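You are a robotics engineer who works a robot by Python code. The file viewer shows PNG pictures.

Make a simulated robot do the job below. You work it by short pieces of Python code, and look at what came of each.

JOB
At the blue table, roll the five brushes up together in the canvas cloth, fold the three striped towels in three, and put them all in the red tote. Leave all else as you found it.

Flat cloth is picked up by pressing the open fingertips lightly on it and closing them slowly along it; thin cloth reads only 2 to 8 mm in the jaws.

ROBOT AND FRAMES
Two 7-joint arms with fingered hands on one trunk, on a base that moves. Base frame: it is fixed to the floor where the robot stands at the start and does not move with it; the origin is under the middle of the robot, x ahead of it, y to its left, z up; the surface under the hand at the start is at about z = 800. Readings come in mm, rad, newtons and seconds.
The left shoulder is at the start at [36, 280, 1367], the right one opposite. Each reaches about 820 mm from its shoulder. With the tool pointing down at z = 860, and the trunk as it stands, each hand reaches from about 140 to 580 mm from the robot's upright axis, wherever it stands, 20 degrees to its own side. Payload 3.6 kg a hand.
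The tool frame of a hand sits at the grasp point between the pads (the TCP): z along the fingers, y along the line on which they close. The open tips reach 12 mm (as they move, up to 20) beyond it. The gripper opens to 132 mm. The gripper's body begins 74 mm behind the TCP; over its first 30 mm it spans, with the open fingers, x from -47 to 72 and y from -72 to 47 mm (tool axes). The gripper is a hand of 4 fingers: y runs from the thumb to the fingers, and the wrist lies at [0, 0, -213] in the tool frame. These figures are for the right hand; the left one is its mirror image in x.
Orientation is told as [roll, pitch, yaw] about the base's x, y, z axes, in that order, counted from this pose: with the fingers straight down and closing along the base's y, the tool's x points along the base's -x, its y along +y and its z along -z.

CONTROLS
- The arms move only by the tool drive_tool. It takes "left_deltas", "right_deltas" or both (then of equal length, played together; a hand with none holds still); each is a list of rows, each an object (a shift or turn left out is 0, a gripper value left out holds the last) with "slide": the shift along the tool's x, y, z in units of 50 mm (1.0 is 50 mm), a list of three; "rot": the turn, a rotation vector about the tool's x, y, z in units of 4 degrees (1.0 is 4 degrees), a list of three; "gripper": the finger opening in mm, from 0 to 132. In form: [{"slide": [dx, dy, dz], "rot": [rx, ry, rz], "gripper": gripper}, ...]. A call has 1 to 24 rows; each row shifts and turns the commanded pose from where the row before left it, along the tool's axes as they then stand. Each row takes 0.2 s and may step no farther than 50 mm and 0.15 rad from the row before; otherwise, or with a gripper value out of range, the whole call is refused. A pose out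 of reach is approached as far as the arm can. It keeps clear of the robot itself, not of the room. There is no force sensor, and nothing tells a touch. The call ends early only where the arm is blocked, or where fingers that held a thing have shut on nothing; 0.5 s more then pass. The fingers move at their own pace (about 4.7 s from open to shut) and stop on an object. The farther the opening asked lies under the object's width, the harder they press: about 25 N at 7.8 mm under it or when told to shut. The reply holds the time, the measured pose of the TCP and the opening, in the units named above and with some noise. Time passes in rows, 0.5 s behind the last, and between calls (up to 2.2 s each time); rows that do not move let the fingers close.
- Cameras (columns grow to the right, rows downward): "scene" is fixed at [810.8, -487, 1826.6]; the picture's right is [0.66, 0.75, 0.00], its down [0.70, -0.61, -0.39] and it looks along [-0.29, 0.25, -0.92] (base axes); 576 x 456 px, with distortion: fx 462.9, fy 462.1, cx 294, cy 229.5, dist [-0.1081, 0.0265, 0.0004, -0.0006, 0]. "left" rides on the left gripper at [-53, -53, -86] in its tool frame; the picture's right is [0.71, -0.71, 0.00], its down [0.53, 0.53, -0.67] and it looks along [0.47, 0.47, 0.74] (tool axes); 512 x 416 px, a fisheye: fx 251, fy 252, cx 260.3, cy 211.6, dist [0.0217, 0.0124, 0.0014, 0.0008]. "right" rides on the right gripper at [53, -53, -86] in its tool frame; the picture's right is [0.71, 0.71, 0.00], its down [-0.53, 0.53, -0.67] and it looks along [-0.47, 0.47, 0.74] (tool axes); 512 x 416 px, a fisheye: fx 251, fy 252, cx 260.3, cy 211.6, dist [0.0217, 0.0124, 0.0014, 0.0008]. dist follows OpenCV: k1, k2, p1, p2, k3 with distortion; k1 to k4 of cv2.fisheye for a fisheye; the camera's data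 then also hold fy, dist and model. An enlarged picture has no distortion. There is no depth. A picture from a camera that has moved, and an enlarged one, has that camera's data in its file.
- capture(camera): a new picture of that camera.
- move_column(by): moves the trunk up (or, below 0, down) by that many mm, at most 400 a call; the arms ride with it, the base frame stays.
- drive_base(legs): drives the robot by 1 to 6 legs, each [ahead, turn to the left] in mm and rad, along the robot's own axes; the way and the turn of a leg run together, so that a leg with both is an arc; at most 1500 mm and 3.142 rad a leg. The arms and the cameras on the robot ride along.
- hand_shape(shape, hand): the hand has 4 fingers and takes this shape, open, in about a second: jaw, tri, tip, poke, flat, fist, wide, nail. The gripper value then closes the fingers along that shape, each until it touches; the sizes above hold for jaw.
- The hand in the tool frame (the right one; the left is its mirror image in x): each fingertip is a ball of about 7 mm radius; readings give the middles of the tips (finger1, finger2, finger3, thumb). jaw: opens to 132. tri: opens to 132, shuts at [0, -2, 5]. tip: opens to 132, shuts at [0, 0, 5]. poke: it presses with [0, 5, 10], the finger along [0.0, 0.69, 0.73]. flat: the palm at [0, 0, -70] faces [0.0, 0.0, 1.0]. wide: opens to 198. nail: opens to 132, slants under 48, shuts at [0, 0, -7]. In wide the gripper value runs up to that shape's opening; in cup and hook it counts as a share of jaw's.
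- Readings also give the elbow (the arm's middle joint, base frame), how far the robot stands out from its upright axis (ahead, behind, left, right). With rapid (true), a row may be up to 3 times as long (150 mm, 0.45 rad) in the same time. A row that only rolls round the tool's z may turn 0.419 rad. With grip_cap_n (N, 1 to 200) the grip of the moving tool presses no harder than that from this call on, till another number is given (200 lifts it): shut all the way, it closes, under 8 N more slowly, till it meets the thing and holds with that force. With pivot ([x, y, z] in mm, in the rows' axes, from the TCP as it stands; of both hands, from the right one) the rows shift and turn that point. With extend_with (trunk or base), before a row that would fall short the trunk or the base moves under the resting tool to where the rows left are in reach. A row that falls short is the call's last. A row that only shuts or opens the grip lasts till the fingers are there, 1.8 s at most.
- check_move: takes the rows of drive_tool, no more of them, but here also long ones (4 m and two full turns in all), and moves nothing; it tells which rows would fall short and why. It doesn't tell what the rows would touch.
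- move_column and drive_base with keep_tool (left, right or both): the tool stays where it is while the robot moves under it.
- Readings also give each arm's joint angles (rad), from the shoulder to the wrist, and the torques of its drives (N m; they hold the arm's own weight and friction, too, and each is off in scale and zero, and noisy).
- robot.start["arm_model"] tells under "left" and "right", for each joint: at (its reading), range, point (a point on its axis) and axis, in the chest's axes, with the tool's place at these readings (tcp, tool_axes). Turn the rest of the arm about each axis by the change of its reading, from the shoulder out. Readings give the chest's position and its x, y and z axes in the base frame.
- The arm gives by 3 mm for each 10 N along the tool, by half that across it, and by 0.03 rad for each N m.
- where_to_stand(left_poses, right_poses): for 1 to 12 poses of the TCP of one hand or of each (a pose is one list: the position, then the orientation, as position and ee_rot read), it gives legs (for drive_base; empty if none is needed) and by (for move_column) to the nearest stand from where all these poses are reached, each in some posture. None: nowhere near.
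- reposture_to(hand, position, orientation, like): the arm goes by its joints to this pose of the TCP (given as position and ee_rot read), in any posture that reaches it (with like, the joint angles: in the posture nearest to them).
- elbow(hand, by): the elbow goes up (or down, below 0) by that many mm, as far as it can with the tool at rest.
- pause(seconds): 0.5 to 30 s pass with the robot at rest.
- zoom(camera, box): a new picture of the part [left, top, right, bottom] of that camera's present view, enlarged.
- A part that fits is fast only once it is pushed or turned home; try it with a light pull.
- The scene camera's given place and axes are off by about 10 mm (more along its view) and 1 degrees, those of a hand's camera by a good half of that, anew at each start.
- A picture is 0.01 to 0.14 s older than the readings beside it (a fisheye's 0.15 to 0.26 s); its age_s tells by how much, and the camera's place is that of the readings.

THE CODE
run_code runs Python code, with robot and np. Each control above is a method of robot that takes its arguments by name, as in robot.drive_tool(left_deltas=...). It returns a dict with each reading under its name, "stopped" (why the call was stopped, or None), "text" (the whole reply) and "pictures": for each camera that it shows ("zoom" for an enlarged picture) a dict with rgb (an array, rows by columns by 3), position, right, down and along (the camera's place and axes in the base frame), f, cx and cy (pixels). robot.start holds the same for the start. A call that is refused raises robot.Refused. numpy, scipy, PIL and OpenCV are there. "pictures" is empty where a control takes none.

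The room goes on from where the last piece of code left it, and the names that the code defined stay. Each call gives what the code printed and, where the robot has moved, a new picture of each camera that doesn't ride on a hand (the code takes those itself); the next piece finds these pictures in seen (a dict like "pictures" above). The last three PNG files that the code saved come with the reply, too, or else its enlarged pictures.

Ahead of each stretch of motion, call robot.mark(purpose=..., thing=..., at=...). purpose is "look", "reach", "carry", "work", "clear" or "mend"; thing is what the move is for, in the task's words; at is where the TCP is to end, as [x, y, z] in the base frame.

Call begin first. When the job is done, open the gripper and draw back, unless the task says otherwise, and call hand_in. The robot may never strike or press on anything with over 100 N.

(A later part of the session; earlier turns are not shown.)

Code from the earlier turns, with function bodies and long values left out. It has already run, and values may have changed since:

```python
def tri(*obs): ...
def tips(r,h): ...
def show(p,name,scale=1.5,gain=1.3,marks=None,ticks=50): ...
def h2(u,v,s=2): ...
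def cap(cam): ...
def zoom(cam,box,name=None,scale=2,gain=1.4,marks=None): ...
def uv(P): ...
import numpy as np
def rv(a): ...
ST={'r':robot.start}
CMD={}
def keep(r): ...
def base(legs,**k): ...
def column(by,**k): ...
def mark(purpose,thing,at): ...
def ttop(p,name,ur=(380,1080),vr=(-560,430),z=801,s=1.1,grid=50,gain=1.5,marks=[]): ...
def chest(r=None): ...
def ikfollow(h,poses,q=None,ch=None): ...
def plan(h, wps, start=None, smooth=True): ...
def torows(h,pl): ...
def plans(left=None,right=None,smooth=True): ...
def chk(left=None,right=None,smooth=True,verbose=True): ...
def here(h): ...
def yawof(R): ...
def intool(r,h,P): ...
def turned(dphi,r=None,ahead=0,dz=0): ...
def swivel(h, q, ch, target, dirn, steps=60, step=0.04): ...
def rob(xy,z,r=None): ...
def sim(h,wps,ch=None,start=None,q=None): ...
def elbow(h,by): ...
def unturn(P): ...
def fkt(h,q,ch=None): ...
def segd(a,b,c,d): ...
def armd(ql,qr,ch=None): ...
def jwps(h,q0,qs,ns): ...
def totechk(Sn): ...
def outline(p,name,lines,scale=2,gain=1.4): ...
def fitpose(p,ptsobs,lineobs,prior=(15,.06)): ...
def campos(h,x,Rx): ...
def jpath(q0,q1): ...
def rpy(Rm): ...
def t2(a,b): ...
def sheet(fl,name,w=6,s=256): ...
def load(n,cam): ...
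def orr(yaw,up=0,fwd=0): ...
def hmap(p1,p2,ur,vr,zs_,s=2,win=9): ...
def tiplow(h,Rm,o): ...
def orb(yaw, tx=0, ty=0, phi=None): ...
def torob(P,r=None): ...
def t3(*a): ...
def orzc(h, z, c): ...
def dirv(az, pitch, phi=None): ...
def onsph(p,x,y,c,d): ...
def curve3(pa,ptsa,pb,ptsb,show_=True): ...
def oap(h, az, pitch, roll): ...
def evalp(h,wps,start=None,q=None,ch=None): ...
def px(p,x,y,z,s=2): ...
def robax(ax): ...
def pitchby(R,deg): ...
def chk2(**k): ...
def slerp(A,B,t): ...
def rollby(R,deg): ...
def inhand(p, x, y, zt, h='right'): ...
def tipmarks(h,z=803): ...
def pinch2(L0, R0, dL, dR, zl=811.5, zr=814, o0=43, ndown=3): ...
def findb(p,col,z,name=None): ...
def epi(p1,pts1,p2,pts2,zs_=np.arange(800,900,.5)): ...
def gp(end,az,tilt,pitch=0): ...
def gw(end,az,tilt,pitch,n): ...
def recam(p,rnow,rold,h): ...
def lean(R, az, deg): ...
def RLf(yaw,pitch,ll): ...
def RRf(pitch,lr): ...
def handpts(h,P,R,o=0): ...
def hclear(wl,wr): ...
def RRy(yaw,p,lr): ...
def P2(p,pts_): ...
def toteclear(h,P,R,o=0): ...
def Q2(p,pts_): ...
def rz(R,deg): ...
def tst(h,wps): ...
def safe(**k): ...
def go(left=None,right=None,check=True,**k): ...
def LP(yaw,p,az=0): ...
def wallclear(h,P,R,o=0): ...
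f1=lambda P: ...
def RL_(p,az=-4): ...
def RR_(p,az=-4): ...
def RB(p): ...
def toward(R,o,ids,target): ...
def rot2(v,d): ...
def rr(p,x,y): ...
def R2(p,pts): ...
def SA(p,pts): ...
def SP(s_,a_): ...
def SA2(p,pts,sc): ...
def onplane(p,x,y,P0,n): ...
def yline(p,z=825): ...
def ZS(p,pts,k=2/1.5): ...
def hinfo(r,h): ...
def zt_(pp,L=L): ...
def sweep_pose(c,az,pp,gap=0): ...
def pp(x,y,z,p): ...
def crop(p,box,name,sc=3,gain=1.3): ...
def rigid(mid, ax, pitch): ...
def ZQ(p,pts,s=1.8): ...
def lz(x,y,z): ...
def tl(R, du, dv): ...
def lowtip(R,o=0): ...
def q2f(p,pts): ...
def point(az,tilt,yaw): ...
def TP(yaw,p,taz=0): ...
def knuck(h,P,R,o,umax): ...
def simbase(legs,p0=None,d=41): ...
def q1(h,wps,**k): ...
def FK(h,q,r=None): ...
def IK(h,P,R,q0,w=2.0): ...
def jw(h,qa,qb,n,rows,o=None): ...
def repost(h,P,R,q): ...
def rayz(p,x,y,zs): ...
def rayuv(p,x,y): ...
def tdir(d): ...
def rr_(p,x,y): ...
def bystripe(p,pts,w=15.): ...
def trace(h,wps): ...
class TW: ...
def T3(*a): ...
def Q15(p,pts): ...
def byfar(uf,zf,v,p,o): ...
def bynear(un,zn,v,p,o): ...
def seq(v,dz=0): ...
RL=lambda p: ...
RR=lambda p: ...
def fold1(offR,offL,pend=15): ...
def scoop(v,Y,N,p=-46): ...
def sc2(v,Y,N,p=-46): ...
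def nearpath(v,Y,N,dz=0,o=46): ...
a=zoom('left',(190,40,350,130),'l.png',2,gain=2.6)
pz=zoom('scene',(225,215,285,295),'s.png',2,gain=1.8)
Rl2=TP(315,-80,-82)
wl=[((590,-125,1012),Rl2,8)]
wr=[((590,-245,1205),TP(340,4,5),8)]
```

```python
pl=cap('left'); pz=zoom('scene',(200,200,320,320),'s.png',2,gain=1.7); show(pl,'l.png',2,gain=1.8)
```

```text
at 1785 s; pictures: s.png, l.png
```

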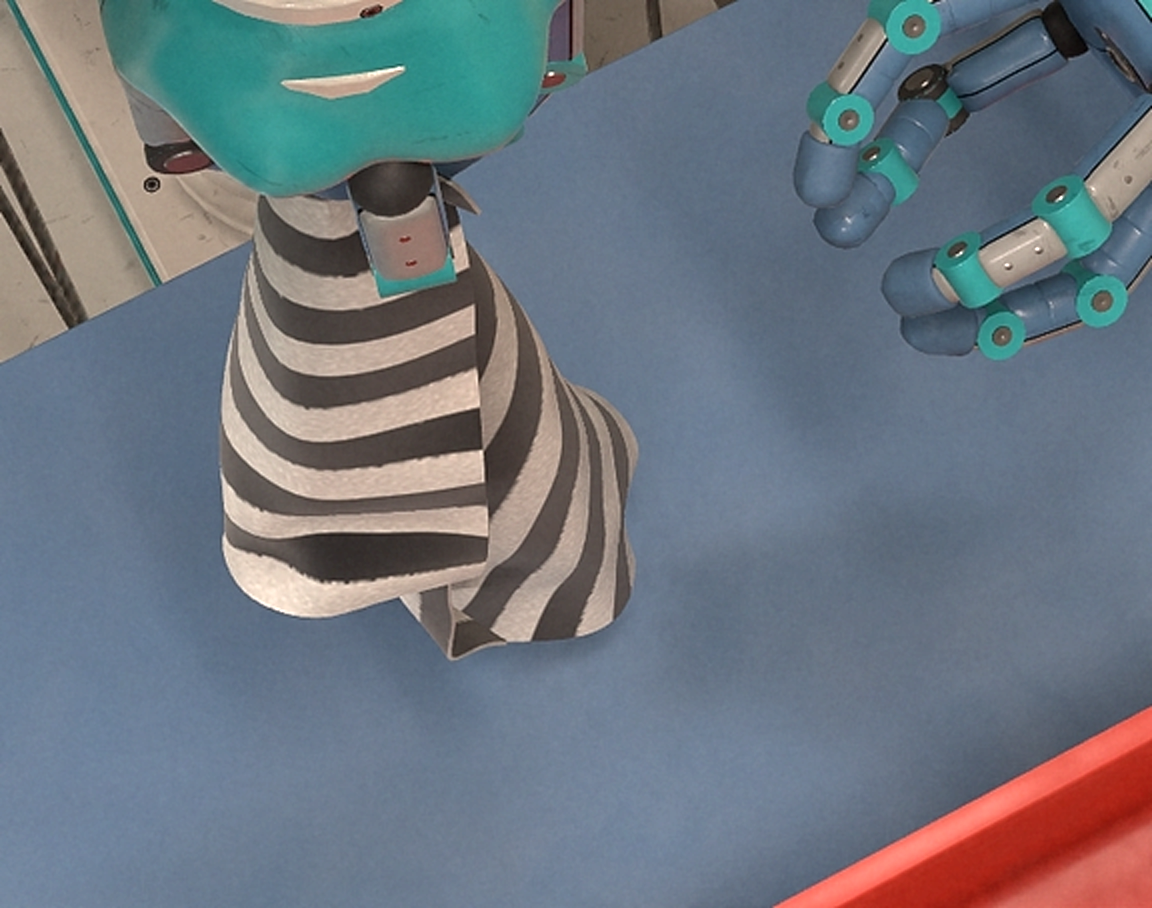

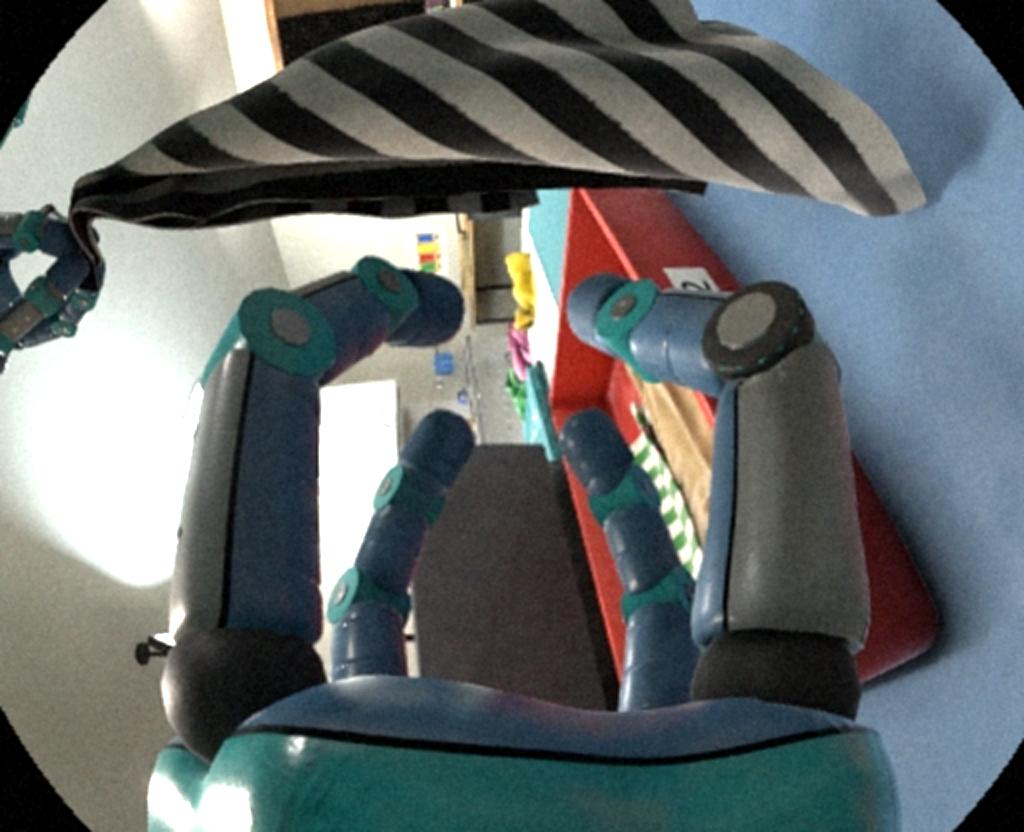

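```python
wr=[((530,-255,1200),TP(5,-12,5),5),((540,-255,1150),TP(10,-16,5),4),((608,-250,1098),TP(10,-18,5),6)]
wl=[((588,-110,975),None,9),((588,-105,935),None,6)]
trace('right',wr);tst('right',wr);tst('left',wl)
print(hclear([(wl[0][0],Rl2)]*2+[(wl[1][0],Rl2)],[(a[0],a[1]) for a in wr]),toteclear('left',wl[1][0],Rl2,36))
mark('work','black striped towel',wr[-1][0])
go(left=wl,right=wr)
pl=cap('left'); pz=zoom('scene',(190,190,330,330),'s.png',2,gain=1.7); show(pl,'l.png',2,gain=1.8)
```

```text
right (530, -255, 1200) q [ 1.57  0.69 -1.08  1.84  1.53 -1.7  -0.28] elb [ 435. -539. 1355.]
right (540, -255, 1150) q [ 1.49  0.69 -1.16  1.89  1.36 -1.61 -0.34] elb [ 436. -545. 1329.]
right (608, -250, 1098) q [ 1.43  0.61 -1.24  1.64  1.23 -1.47 -0.51] elb [ 441. -527. 1300.]
vmax -497 err 0.0
right q [ 1.43  0.61 -1.24  1.64  1.23 -1.47 -0.51] elbow vmax -497 zmin 1300 rob [ 348. -349. 1300.] err 0.0 ['every row is in reach']
left q [ 0.45 -0.03  0.21  1.07  1.32 -1.47 -0.85] elbow vmax 91 zmin 1022 rob [ 186.  269. 1025.] err 0.1 ['every row is in reach']
[213, 173, 166] 67
t 1790.0 stopped None base [  90.2 -179.5    0.4] chest [  96. -177. 1292.] out [550.0, 250.0, 340.0, 410.0]
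  left [ 588.7 -105.2  935. ] err [ 0.7 -0.2  0. ] 0.003 open 36.2 elbow [ 274.   91. 1021.] q [ 0.44 -0.03  0.2   1.1   1.32 -1.47 -0.83]
  right [ 609.  -249.7 1097.7] err [ 1.   0.3 -0.3] 0.004 open 2.5 elbow [ 440. -527. 1300.] q [ 1.44  0.61 -1.24  1.64  1.24 -1.47 -0.5 ]
at 1790 s; pictures: scene, s.png, l.png
```

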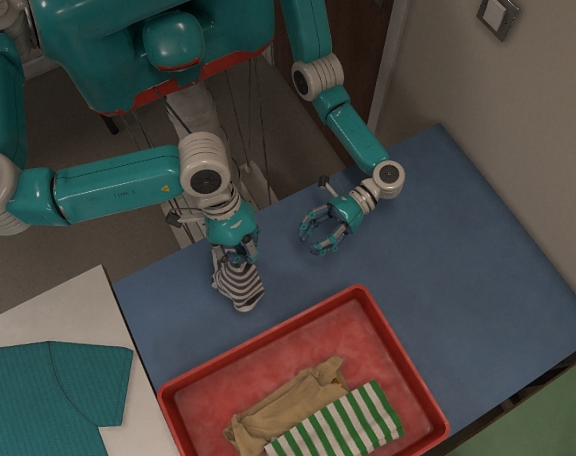

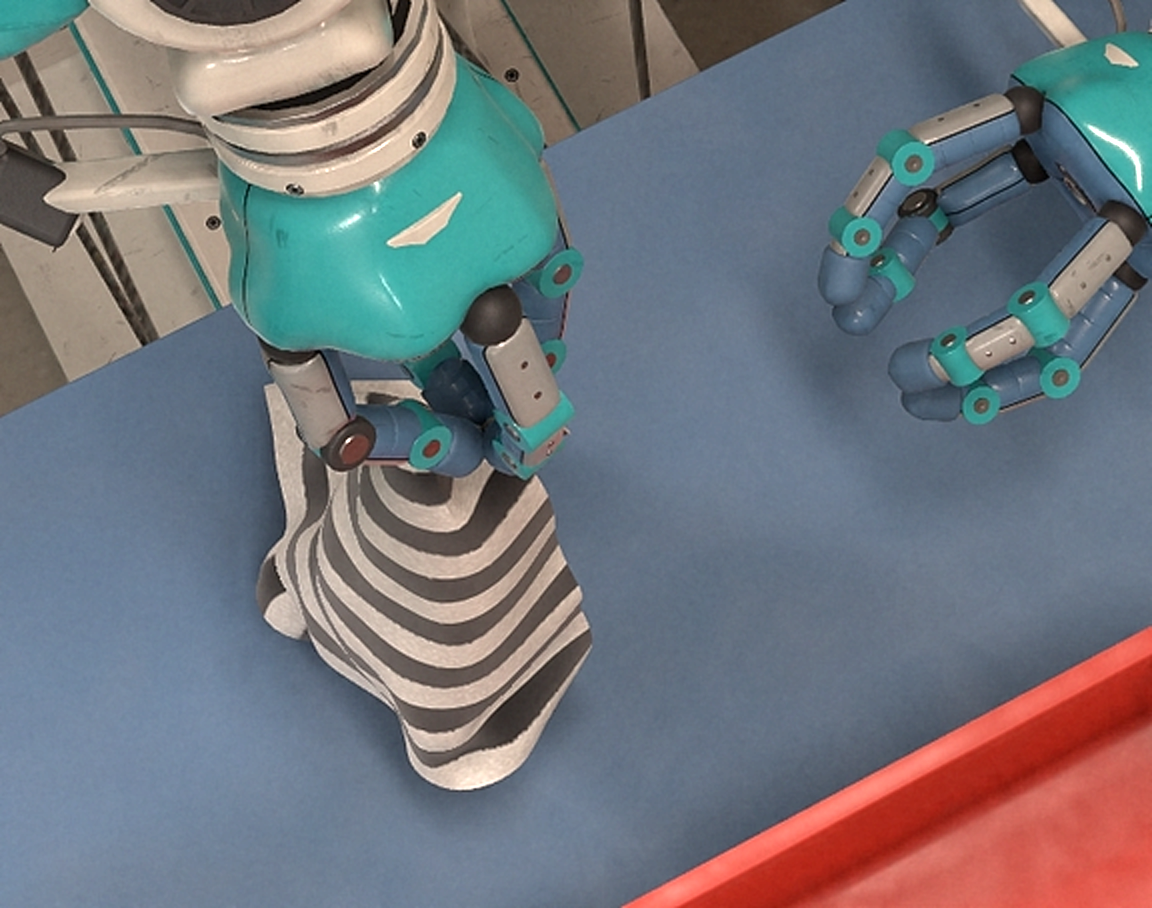

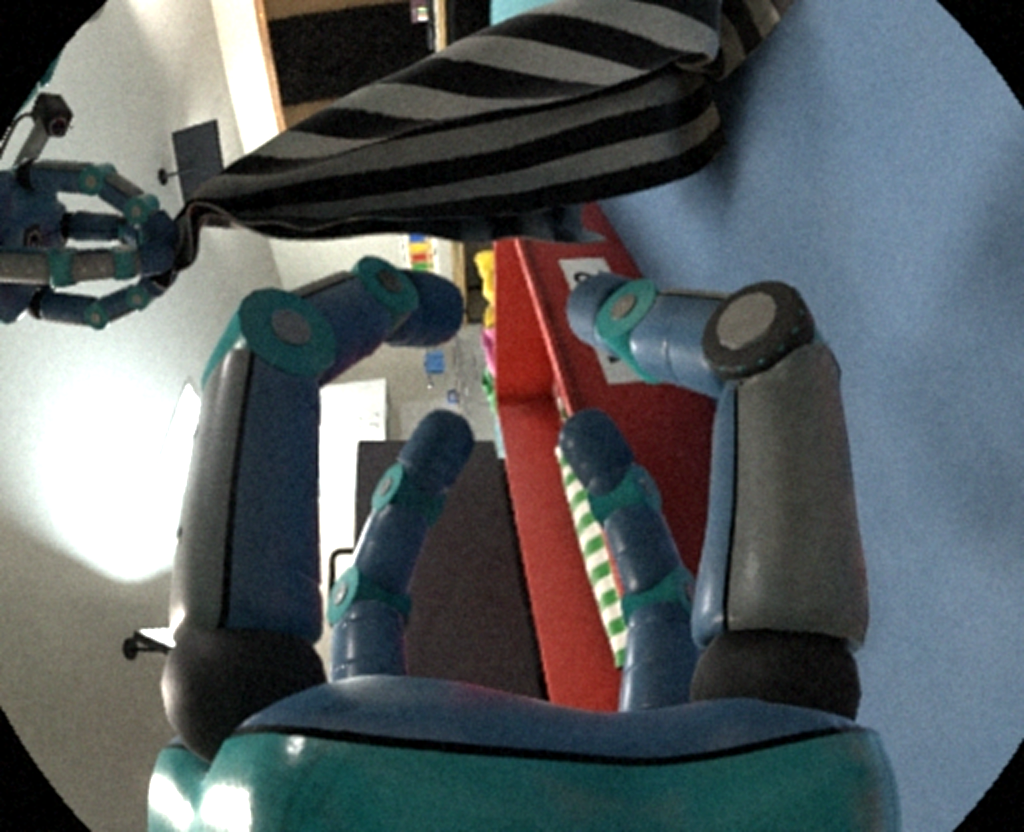

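```python
a=zoom('left',(200,60,370,150),'l.png',2,gain=2.8); pz=zoom('scene',(220,255,280,320),'s.png',2,gain=1.8)
```

```text
at 1791 s; pictures: l.png, s.png
```

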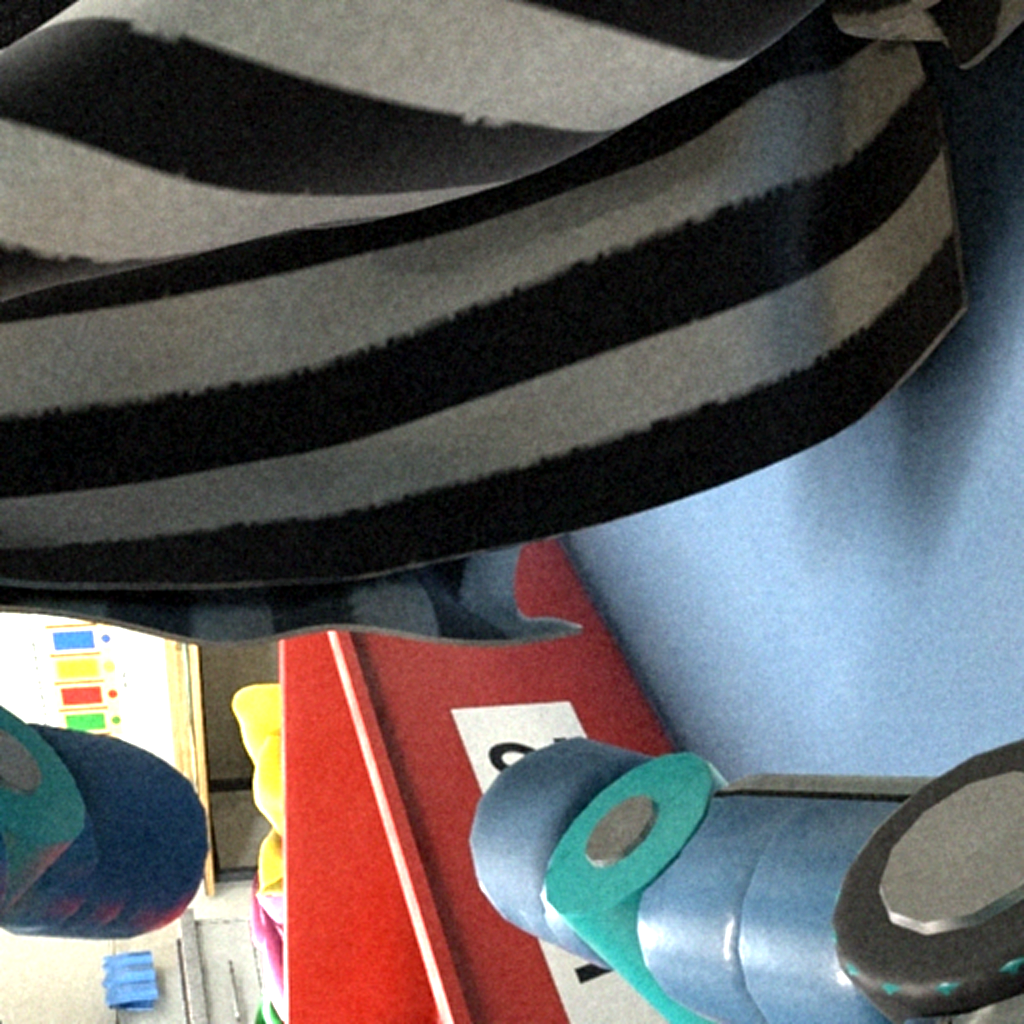

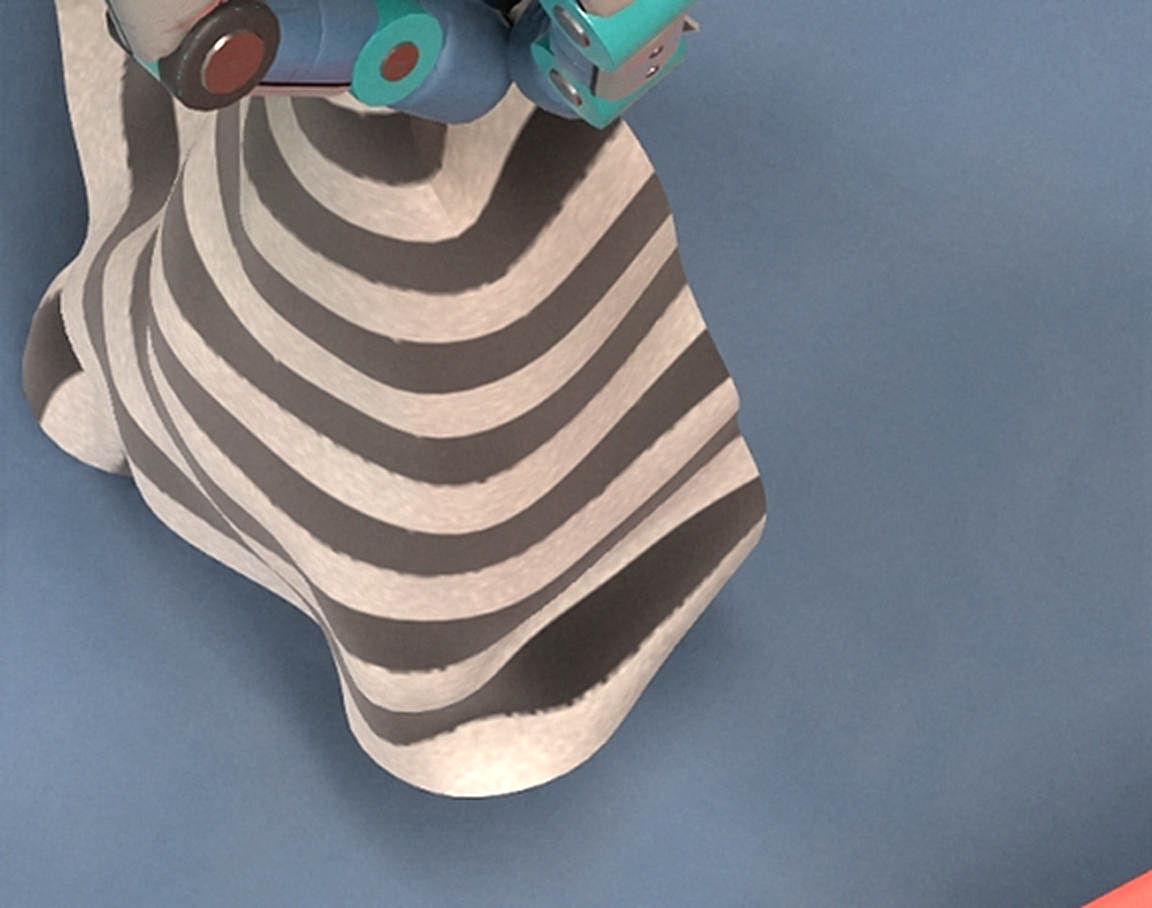

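```python
for s_,l_ in (((757,545),(582,626)),((766,516),(515,640)),((759,477),(440,636)),((741,436),(355,626)),((738,412),(275,640)),((730,378),(190,641))):
    t3((pz,*s_),(a,*l_))
print('inward along 17/18, 16/17')
for s_ in ((730,555),(700,585),(670,615),(640,650),(600,685)):
    best=min((tri((pz,)+tuple(h2(*s_)),(a,)+tuple(h2(*l_)))[1][0],l_) for l_ in ((485,620),(462,600),(462,580),(465,562)))
    print(s_,best,np.round(uv(tri((pz,)+tuple(h2(*s_)),(a,)+tuple(h2(*best[1])))[0])))
for x,y in ((450,560),(300,585),(700,490),(965,308)):
    o,d=rr_(a,x,y); print([np.round(o+d*D).tolist() for D in (230,250,270,290)])
bystripe(a,[(450,560),(435,490),(415,412),(390,345),(370,255)],14.7)
print(Q2(a,[(965,308,803)]))
```

```text
uv [ 626. -241.  866.] rob [535. -65. 866.] [0.5, 0.5]
uv [ 626. -239.  880.] rob [536. -62. 880.] [0.3, 0.3]
uv [ 624. -238.  894.] rob [533. -62. 894.] [0.3, 0.3]
uv [ 621. -238.  909.] rob [531. -62. 909.] [0.3, 0.3]
uv [ 622. -238.  923.] rob [532. -62. 923.] [0.1, 0.1]
uv [ 621. -237.  938.] rob [531. -61. 938.] [0.1, 0.1]
inward along 17/18, 16/17
(730, 555) (1.9, (485, 620)) [ 628. -247.  882.]
(700, 585) (1.1, (485, 620)) [ 631. -253.  881.]
(670, 615) (0.4, (485, 620)) [ 633. -259.  880.]
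(640, 650) (0.2, (485, 620)) [ 636. -265.  878.]
(600, 685) (1.1, (462, 600)) [ 637. -273.  880.]
[[608.0, -233.0, 894.0], [616.0, -250.0, 890.0], [625.0, -268.0, 885.0], [633.0, -285.0, 881.0]]
[[612.0, -235.0, 919.0], [621.0, -253.0, 917.0], [630.0, -271.0, 914.0], [639.0, -289.0, 911.0]]
[[595.0, -225.0, 857.0], [602.0, -242.0, 849.0], [610.0, -259.0, 841.0], [617.0, -275.0, 834.0]]
[[569.0, -218.0, 827.0], [574.0, -234.0, 816.0], [579.0, -250.0, 806.0], [584.0, -267.0, 795.0]]
dist [318. 295. 344. 286.]
[(580, -255)]
at 1791 s; pictures: none, as the robot has not moved
```

```python
Rl3=TP(315,-83,-70)
wl=[((600,-165,900),Rl3,4,30),((614,-208,891),Rl3,3,30)]
trace('left',wl+[((629.5,-250.7,886),Rl3,3)]); print(toteclear('left',(629.5,-250.7,886),Rl3,30))
mark('reach','black striped towel',(629.5,-250.7,886))
go(left=wl)
a=zoom('left',(190,100,340,220),'l.png',2,gain=2.8); pz=zoom('scene',(220,245,300,320),'s.png',2,gain=1.8)
print([np.round(uv(t)) for t in tips(ST['r'],'left')])
```

```text
left (600, -165, 900) q [ 0.4  -0.19  0.23  1.    1.29 -1.19 -0.98] elb [ 253.   45. 1017.]
left (614, -208, 891) q [ 0.51 -0.23  0.25  0.79  1.31 -1.09 -1.09] elb [ 281.   29. 1036.]
left (629.5, -250.7, 886) q [ 0.73 -0.23  0.33  0.4   1.41 -0.99 -1.31] elb [ 329.   17. 1075.]
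vmax 80 err 0.0
35
t 1793.2 stopped None base [  90.2 -179.5    0.4] chest [  96. -177. 1293.] out [560.0, 250.0, 350.0, 410.0]
  left [ 615.  -208.5  890.2] err [ 1.  -0.5 -0.8] 0.002 open 29.7 elbow [ 284.   50. 1033.] q [ 0.5  -0.13  0.01  0.78  1.53 -1.   -1.08]
  right [ 609.1 -250.  1097.4] err [ 1.1 -0.  -0.6] 0.004 open 2.5 elbow [ 440. -527. 1300.] q [ 1.44  0.61 -1.24  1.64  1.24 -1.47 -0.5 ]
[array([ 603., -220.,  906.]), array([ 632., -210.,  904.]), array([ 631., -207.,  874.]), array([ 603., -217.,  875.])]
at 1793 s; pictures: scene, l.png, s.png
```

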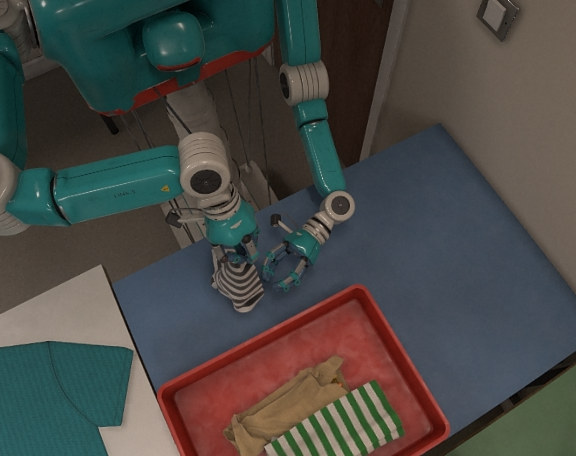

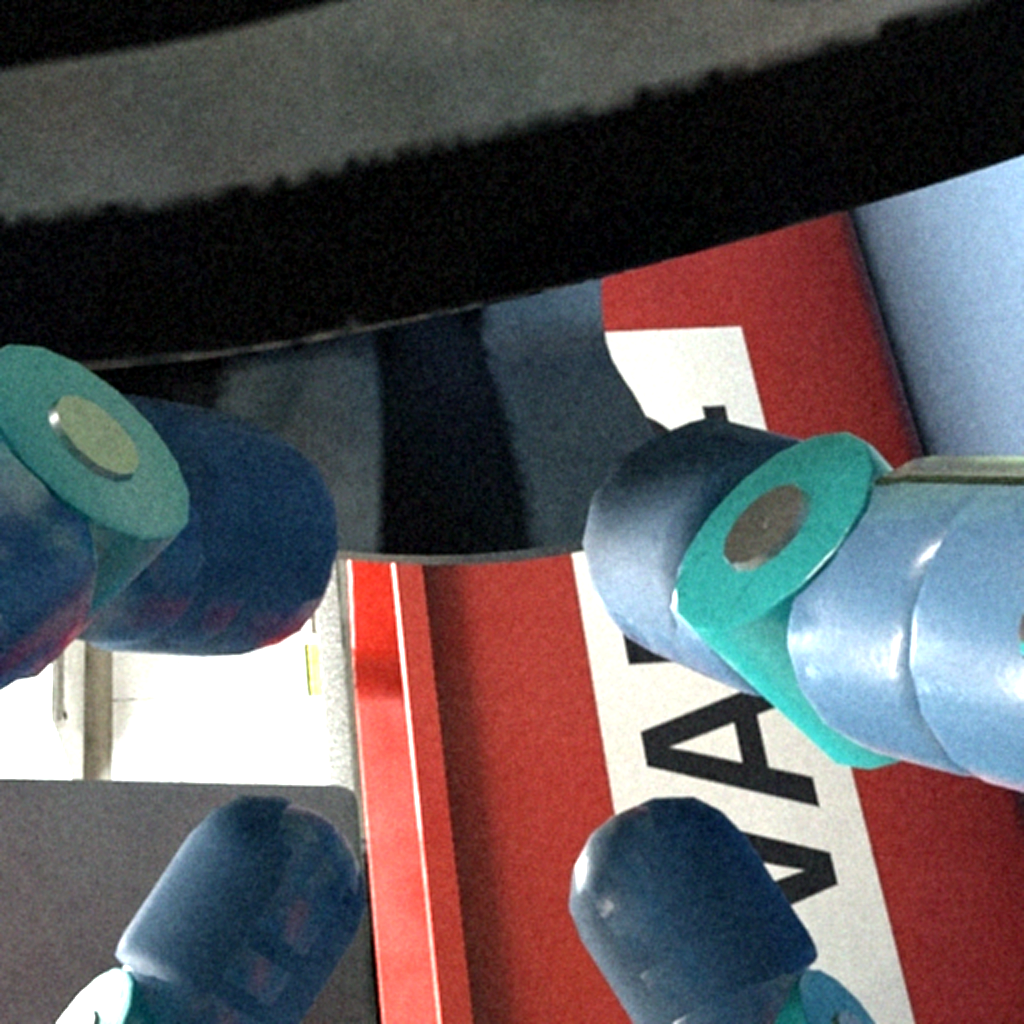

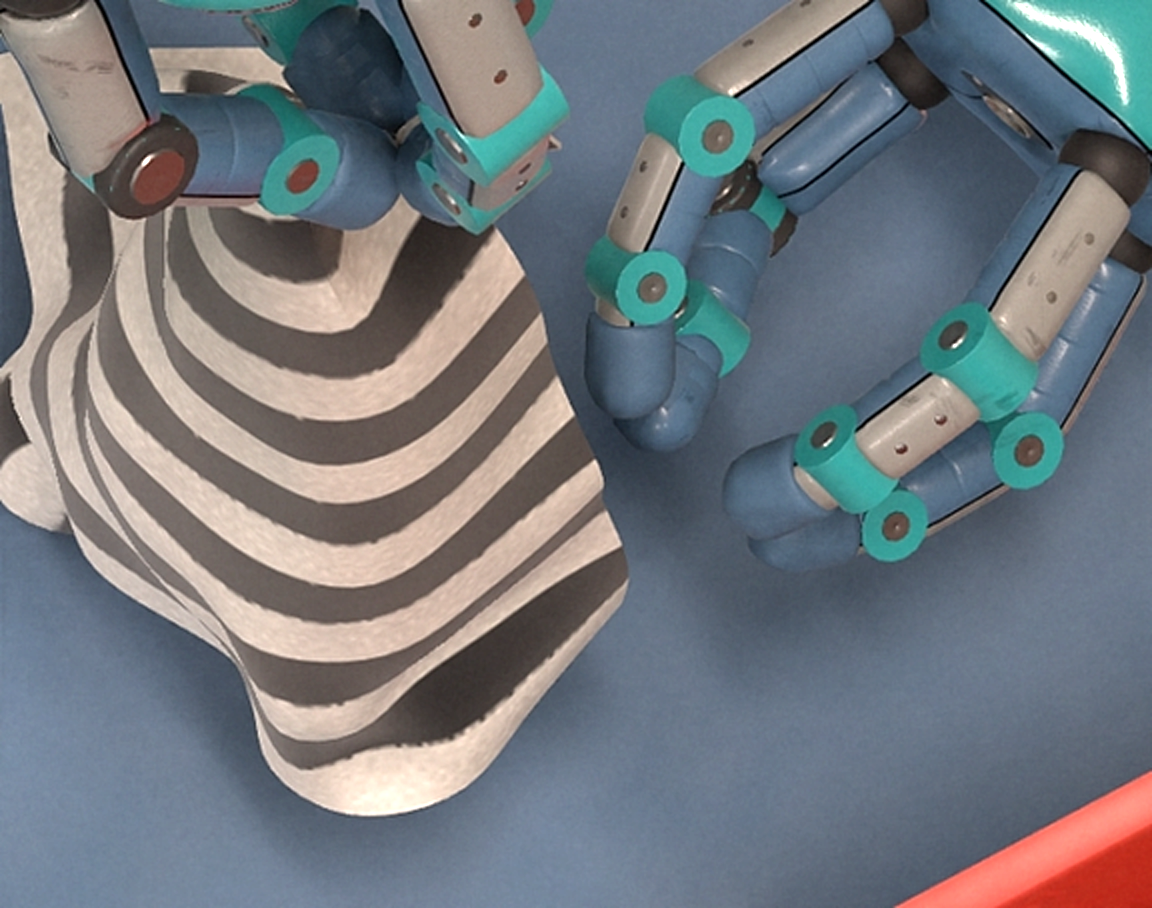

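```python
t3((pz,623,548),(a,378,555));t3((pz,628,580),(a,530,553))
o,d=rr_(a,450,308); print([np.round(o+d*D).tolist() for D in (140,150,160,170,180)])
bystripe(a,[(450,308),(420,145),(385,-5)],14.7)
```

```text
uv [ 627. -237.  893.] rob [536. -61. 893.] [0.3, 0.3]
uv [ 629. -238.  880.] rob [538. -62. 880.] [0.3, 0.3]
[[616.0, -255.0, 886.0], [623.0, -262.0, 885.0], [630.0, -270.0, 884.0], [636.0, -277.0, 883.0], [643.0, -285.0, 882.0]]
dist [162. 188.]
at 1793 s; pictures: none, as the robot has not moved
```

```python
go(left=[((631,-249,886),None,4)])
pl=cap('left'); show(pl,'l.png',2,gain=2.2); pz=zoom('scene',(220,245,300,320),'s.png',2,gain=1.8)
print([np.round(uv(t)) for t in tips(ST['r'],'left')])
```

```text
t 1794.8 stopped None base [  90.2 -179.5    0.4] chest [  95. -177. 1293.] out [570.0, 250.0, 360.0, 410.0]
  left [ 631.8 -249.5  885.8] err [ 0.8 -0.5 -0.2] 0.003 open 29.7 elbow [ 334.   27. 1077.] q [ 0.73 -0.17  0.01  0.38  1.74 -0.93 -1.33]
  right [ 609.  -249.9 1097.4] err [ 1.   0.1 -0.6] 0.003 open 2.5 elbow [ 440. -527. 1300.] q [ 1.44  0.61 -1.24  1.64  1.24 -1.47 -0.5 ]
[array([ 620., -261.,  901.]), array([ 648., -251.,  900.]), array([ 647., -248.,  869.]), array([ 620., -258.,  870.])]
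at 1795 s; pictures: scene, l.png, s.png
```

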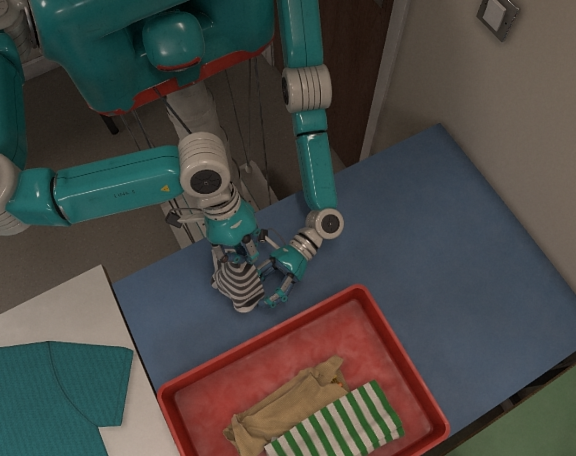

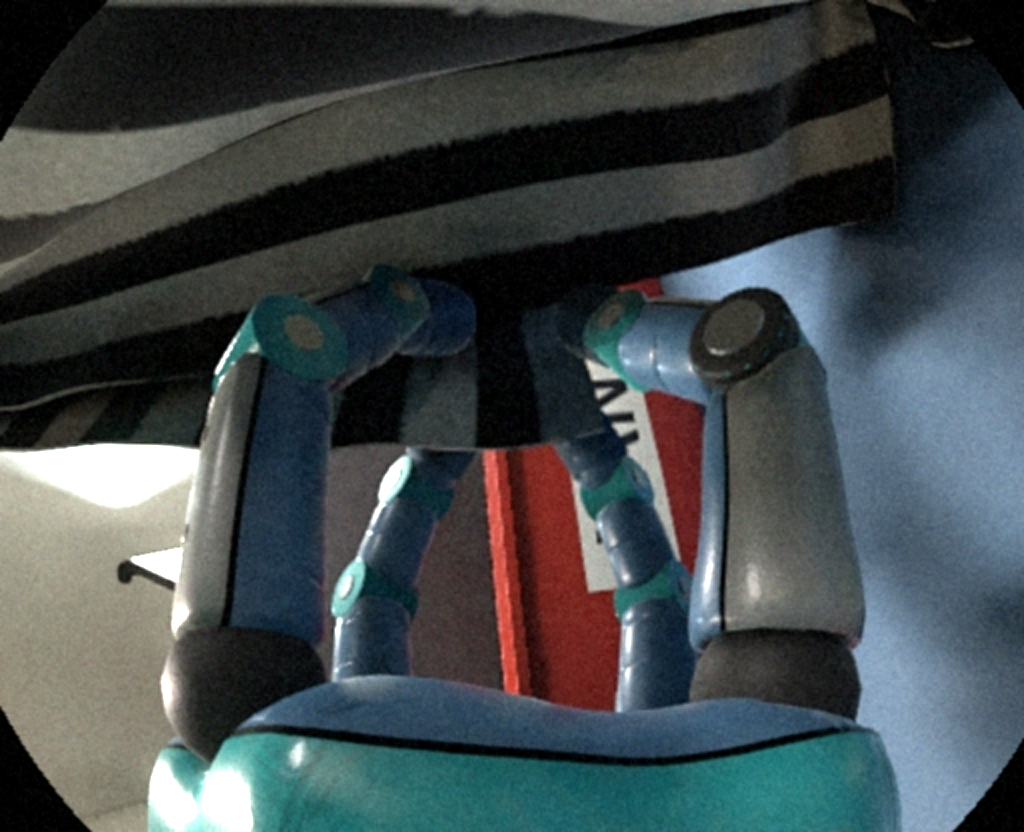

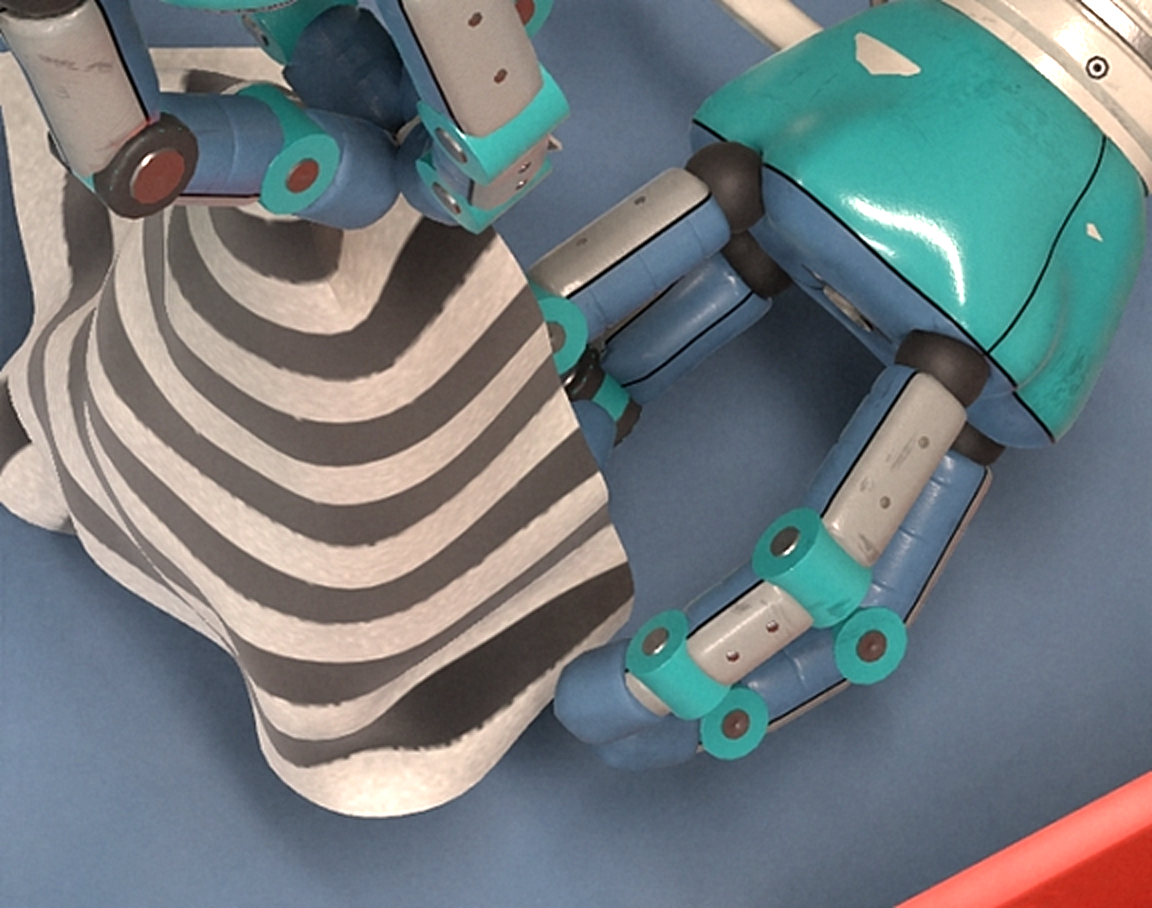

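```python
go(left=[(None,None,1,0)],grip_cap_n=14)
pl=cap('left'); show(pl,'l.png',2,gain=2.2); pz=zoom('scene',(220,245,300,320),'s.png',2,gain=1.8)
```

```text
t 1797.1 stopped None base [  90.2 -179.5    0.4] chest [  96. -177. 1293.] out [560.0, 250.0, 360.0, 410.0]
  left [ 632.  -249.2  885.5] err [ 1.  -0.2 -0.5] 0.002 open 0.0 elbow [ 334.   27. 1077.] q [ 0.73 -0.17  0.01  0.38  1.74 -0.93 -1.32]
  right [ 609.1 -249.9 1097.5] err [ 1.1  0.1 -0.5] 0.004 open 2.5 elbow [ 440. -527. 1300.] q [ 1.44  0.61 -1.24  1.64  1.24 -1.47 -0.5 ]
at 1797 s; pictures: scene, l.png, s.png
```

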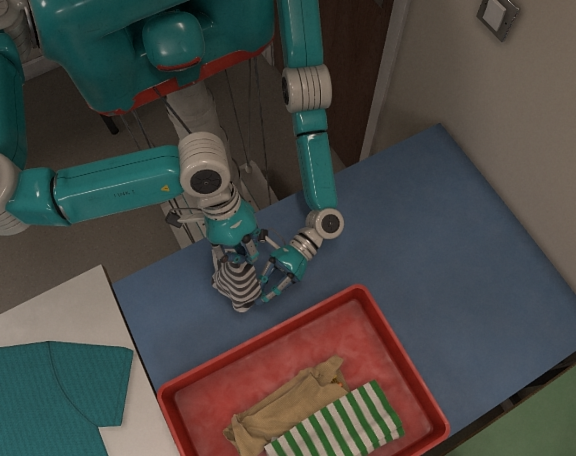

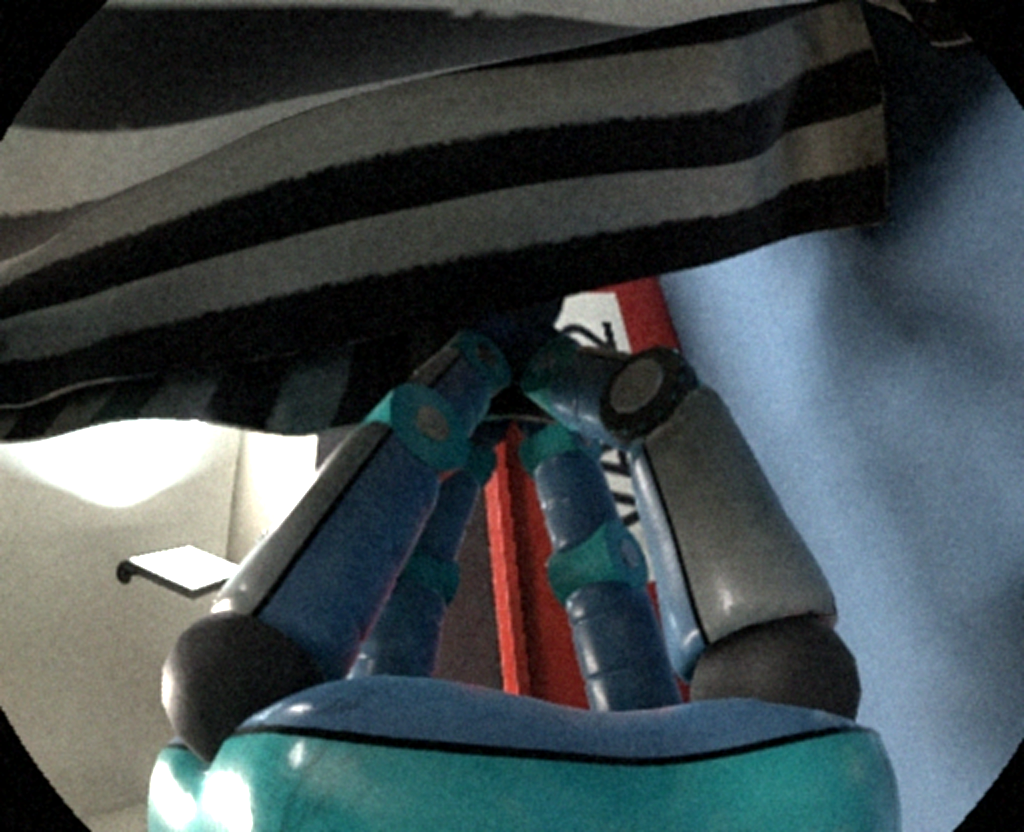

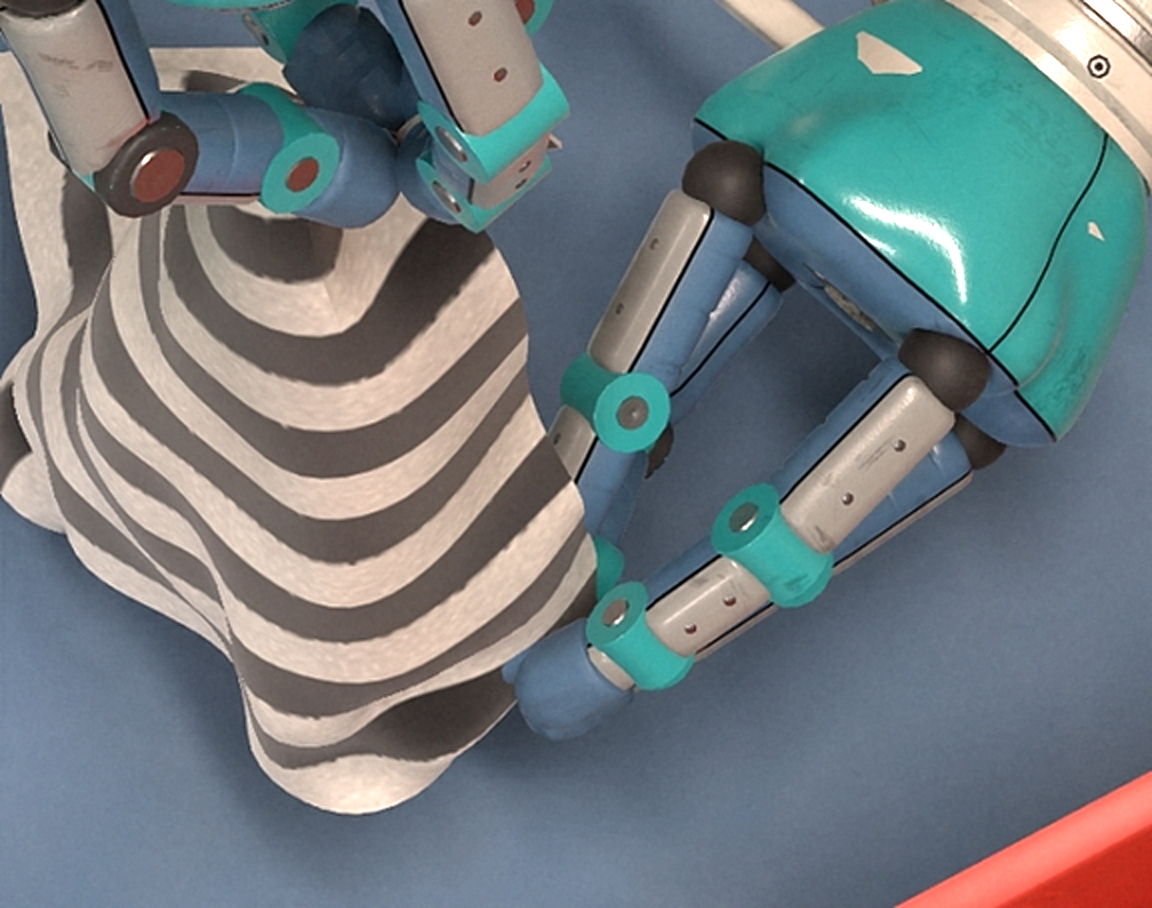

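```python
Ra=CMD['left'][1]; Rb=TP(225,-36,0)
wl=[((620,-185,950),slerp(Ra,Rb,.2),6),((600,-122,1070),slerp(Ra,Rb,.6),7),((585,-112,1222),Rb,8)]
wr=[((605,-255,1100),None,6),((595,-262,1110),None,7),((590,-245,1115),None,8)]
trace('left',wl);tst('left',wl)
Rr=CMD['right'][1]
print(hclear([(a[0],a[1]) for a in wl],[(a[0],Rr) for a in wr]))
print([round(float(np.linalg.norm(np.array(a[0])-np.array(b[0])))) for a,b in zip(wl,wr)])
```

```text
left (620, -185, 950) q [ 0.44  0.09 -0.34  1.33  1.18 -0.85 -0.42] elb [ 273.  111. 1022.]
left (600, -122, 1070) q [ 0.63  0.29 -0.45  1.9   0.62 -1.46  0.2 ] elb [ 328.  159. 1066.]
left (585, -112, 1222) q [ 1.29  0.42 -0.74  1.88  0.78 -2.01  0.47] elb [ 438.  138. 1250.]
vmax 160 err 1.1
left q [ 1.29  0.42 -0.74  1.88  0.78 -2.01  0.47] elbow vmax 160 zmin 1022 rob [ 350.  315. 1250.] err 1.1 ['every row is in reach']
[104, 56, 37]
[166, 146, 171]
at 1797 s; pictures: scene
```

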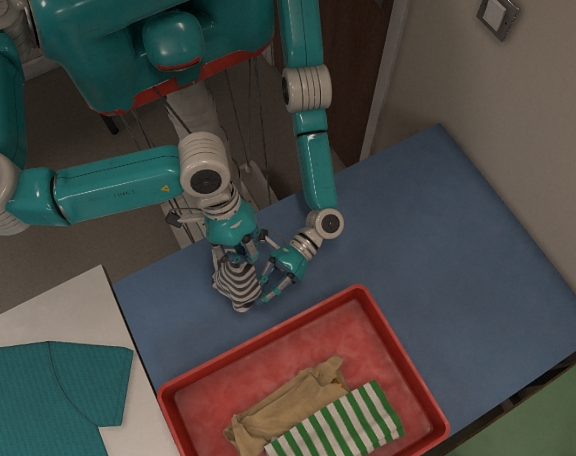

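```python
wl=[((620,-185,950),slerp(Ra,Rb,.2),6),((600,-115,1070),slerp(Ra,Rb,.6),7),((585,-102,1220),Rb,8)]
wr=[((605,-255,1100),TP(0,-22,15),6),((597,-262,1112),TP(345,-28,32),7),((590,-248,1128),TP(335,-34,45),8)]
print(hclear([(a[0],a[1]) for a in wl],[(a[0],a[1]) for a in wr]))
print([round(float(np.linalg.norm(np.array(a[0])-np.array(b[0])))) for a,b in zip(wl,wr)])
mark('work','black striped towel',wl[-1][0])
go(left=wl,right=wr)
pl=cap('left'); pz=zoom('scene',(190,160,350,320),'s.png',2,gain=1.7); show(pl,'l.png',2,gain=1.8)
```

```text
[105, 72, 73]
[166, 153, 173]
t 1801.9 stopped None base [  90.2 -179.5    0.4] chest [  96. -177. 1291.] out [530.0, 250.0, 390.0, 490.0]
  left [ 586.6 -101.9 1219.3] err [ 1.6  0.1 -0.7] 0.004 open 0.0 elbow [ 437.  147. 1248.] q [ 1.28  0.44 -0.73  1.9   0.79 -2.01  0.46]
  right [ 591.6 -247.4 1127.8] err [ 1.6  0.6 -0.2] 0.006 open 2.5 elbow [ 411. -603. 1281.] q [ 1.28  0.83 -1.09  1.93  1.18 -1.17 -0.53]
at 1802 s; pictures: scene, s.png, l.png
```

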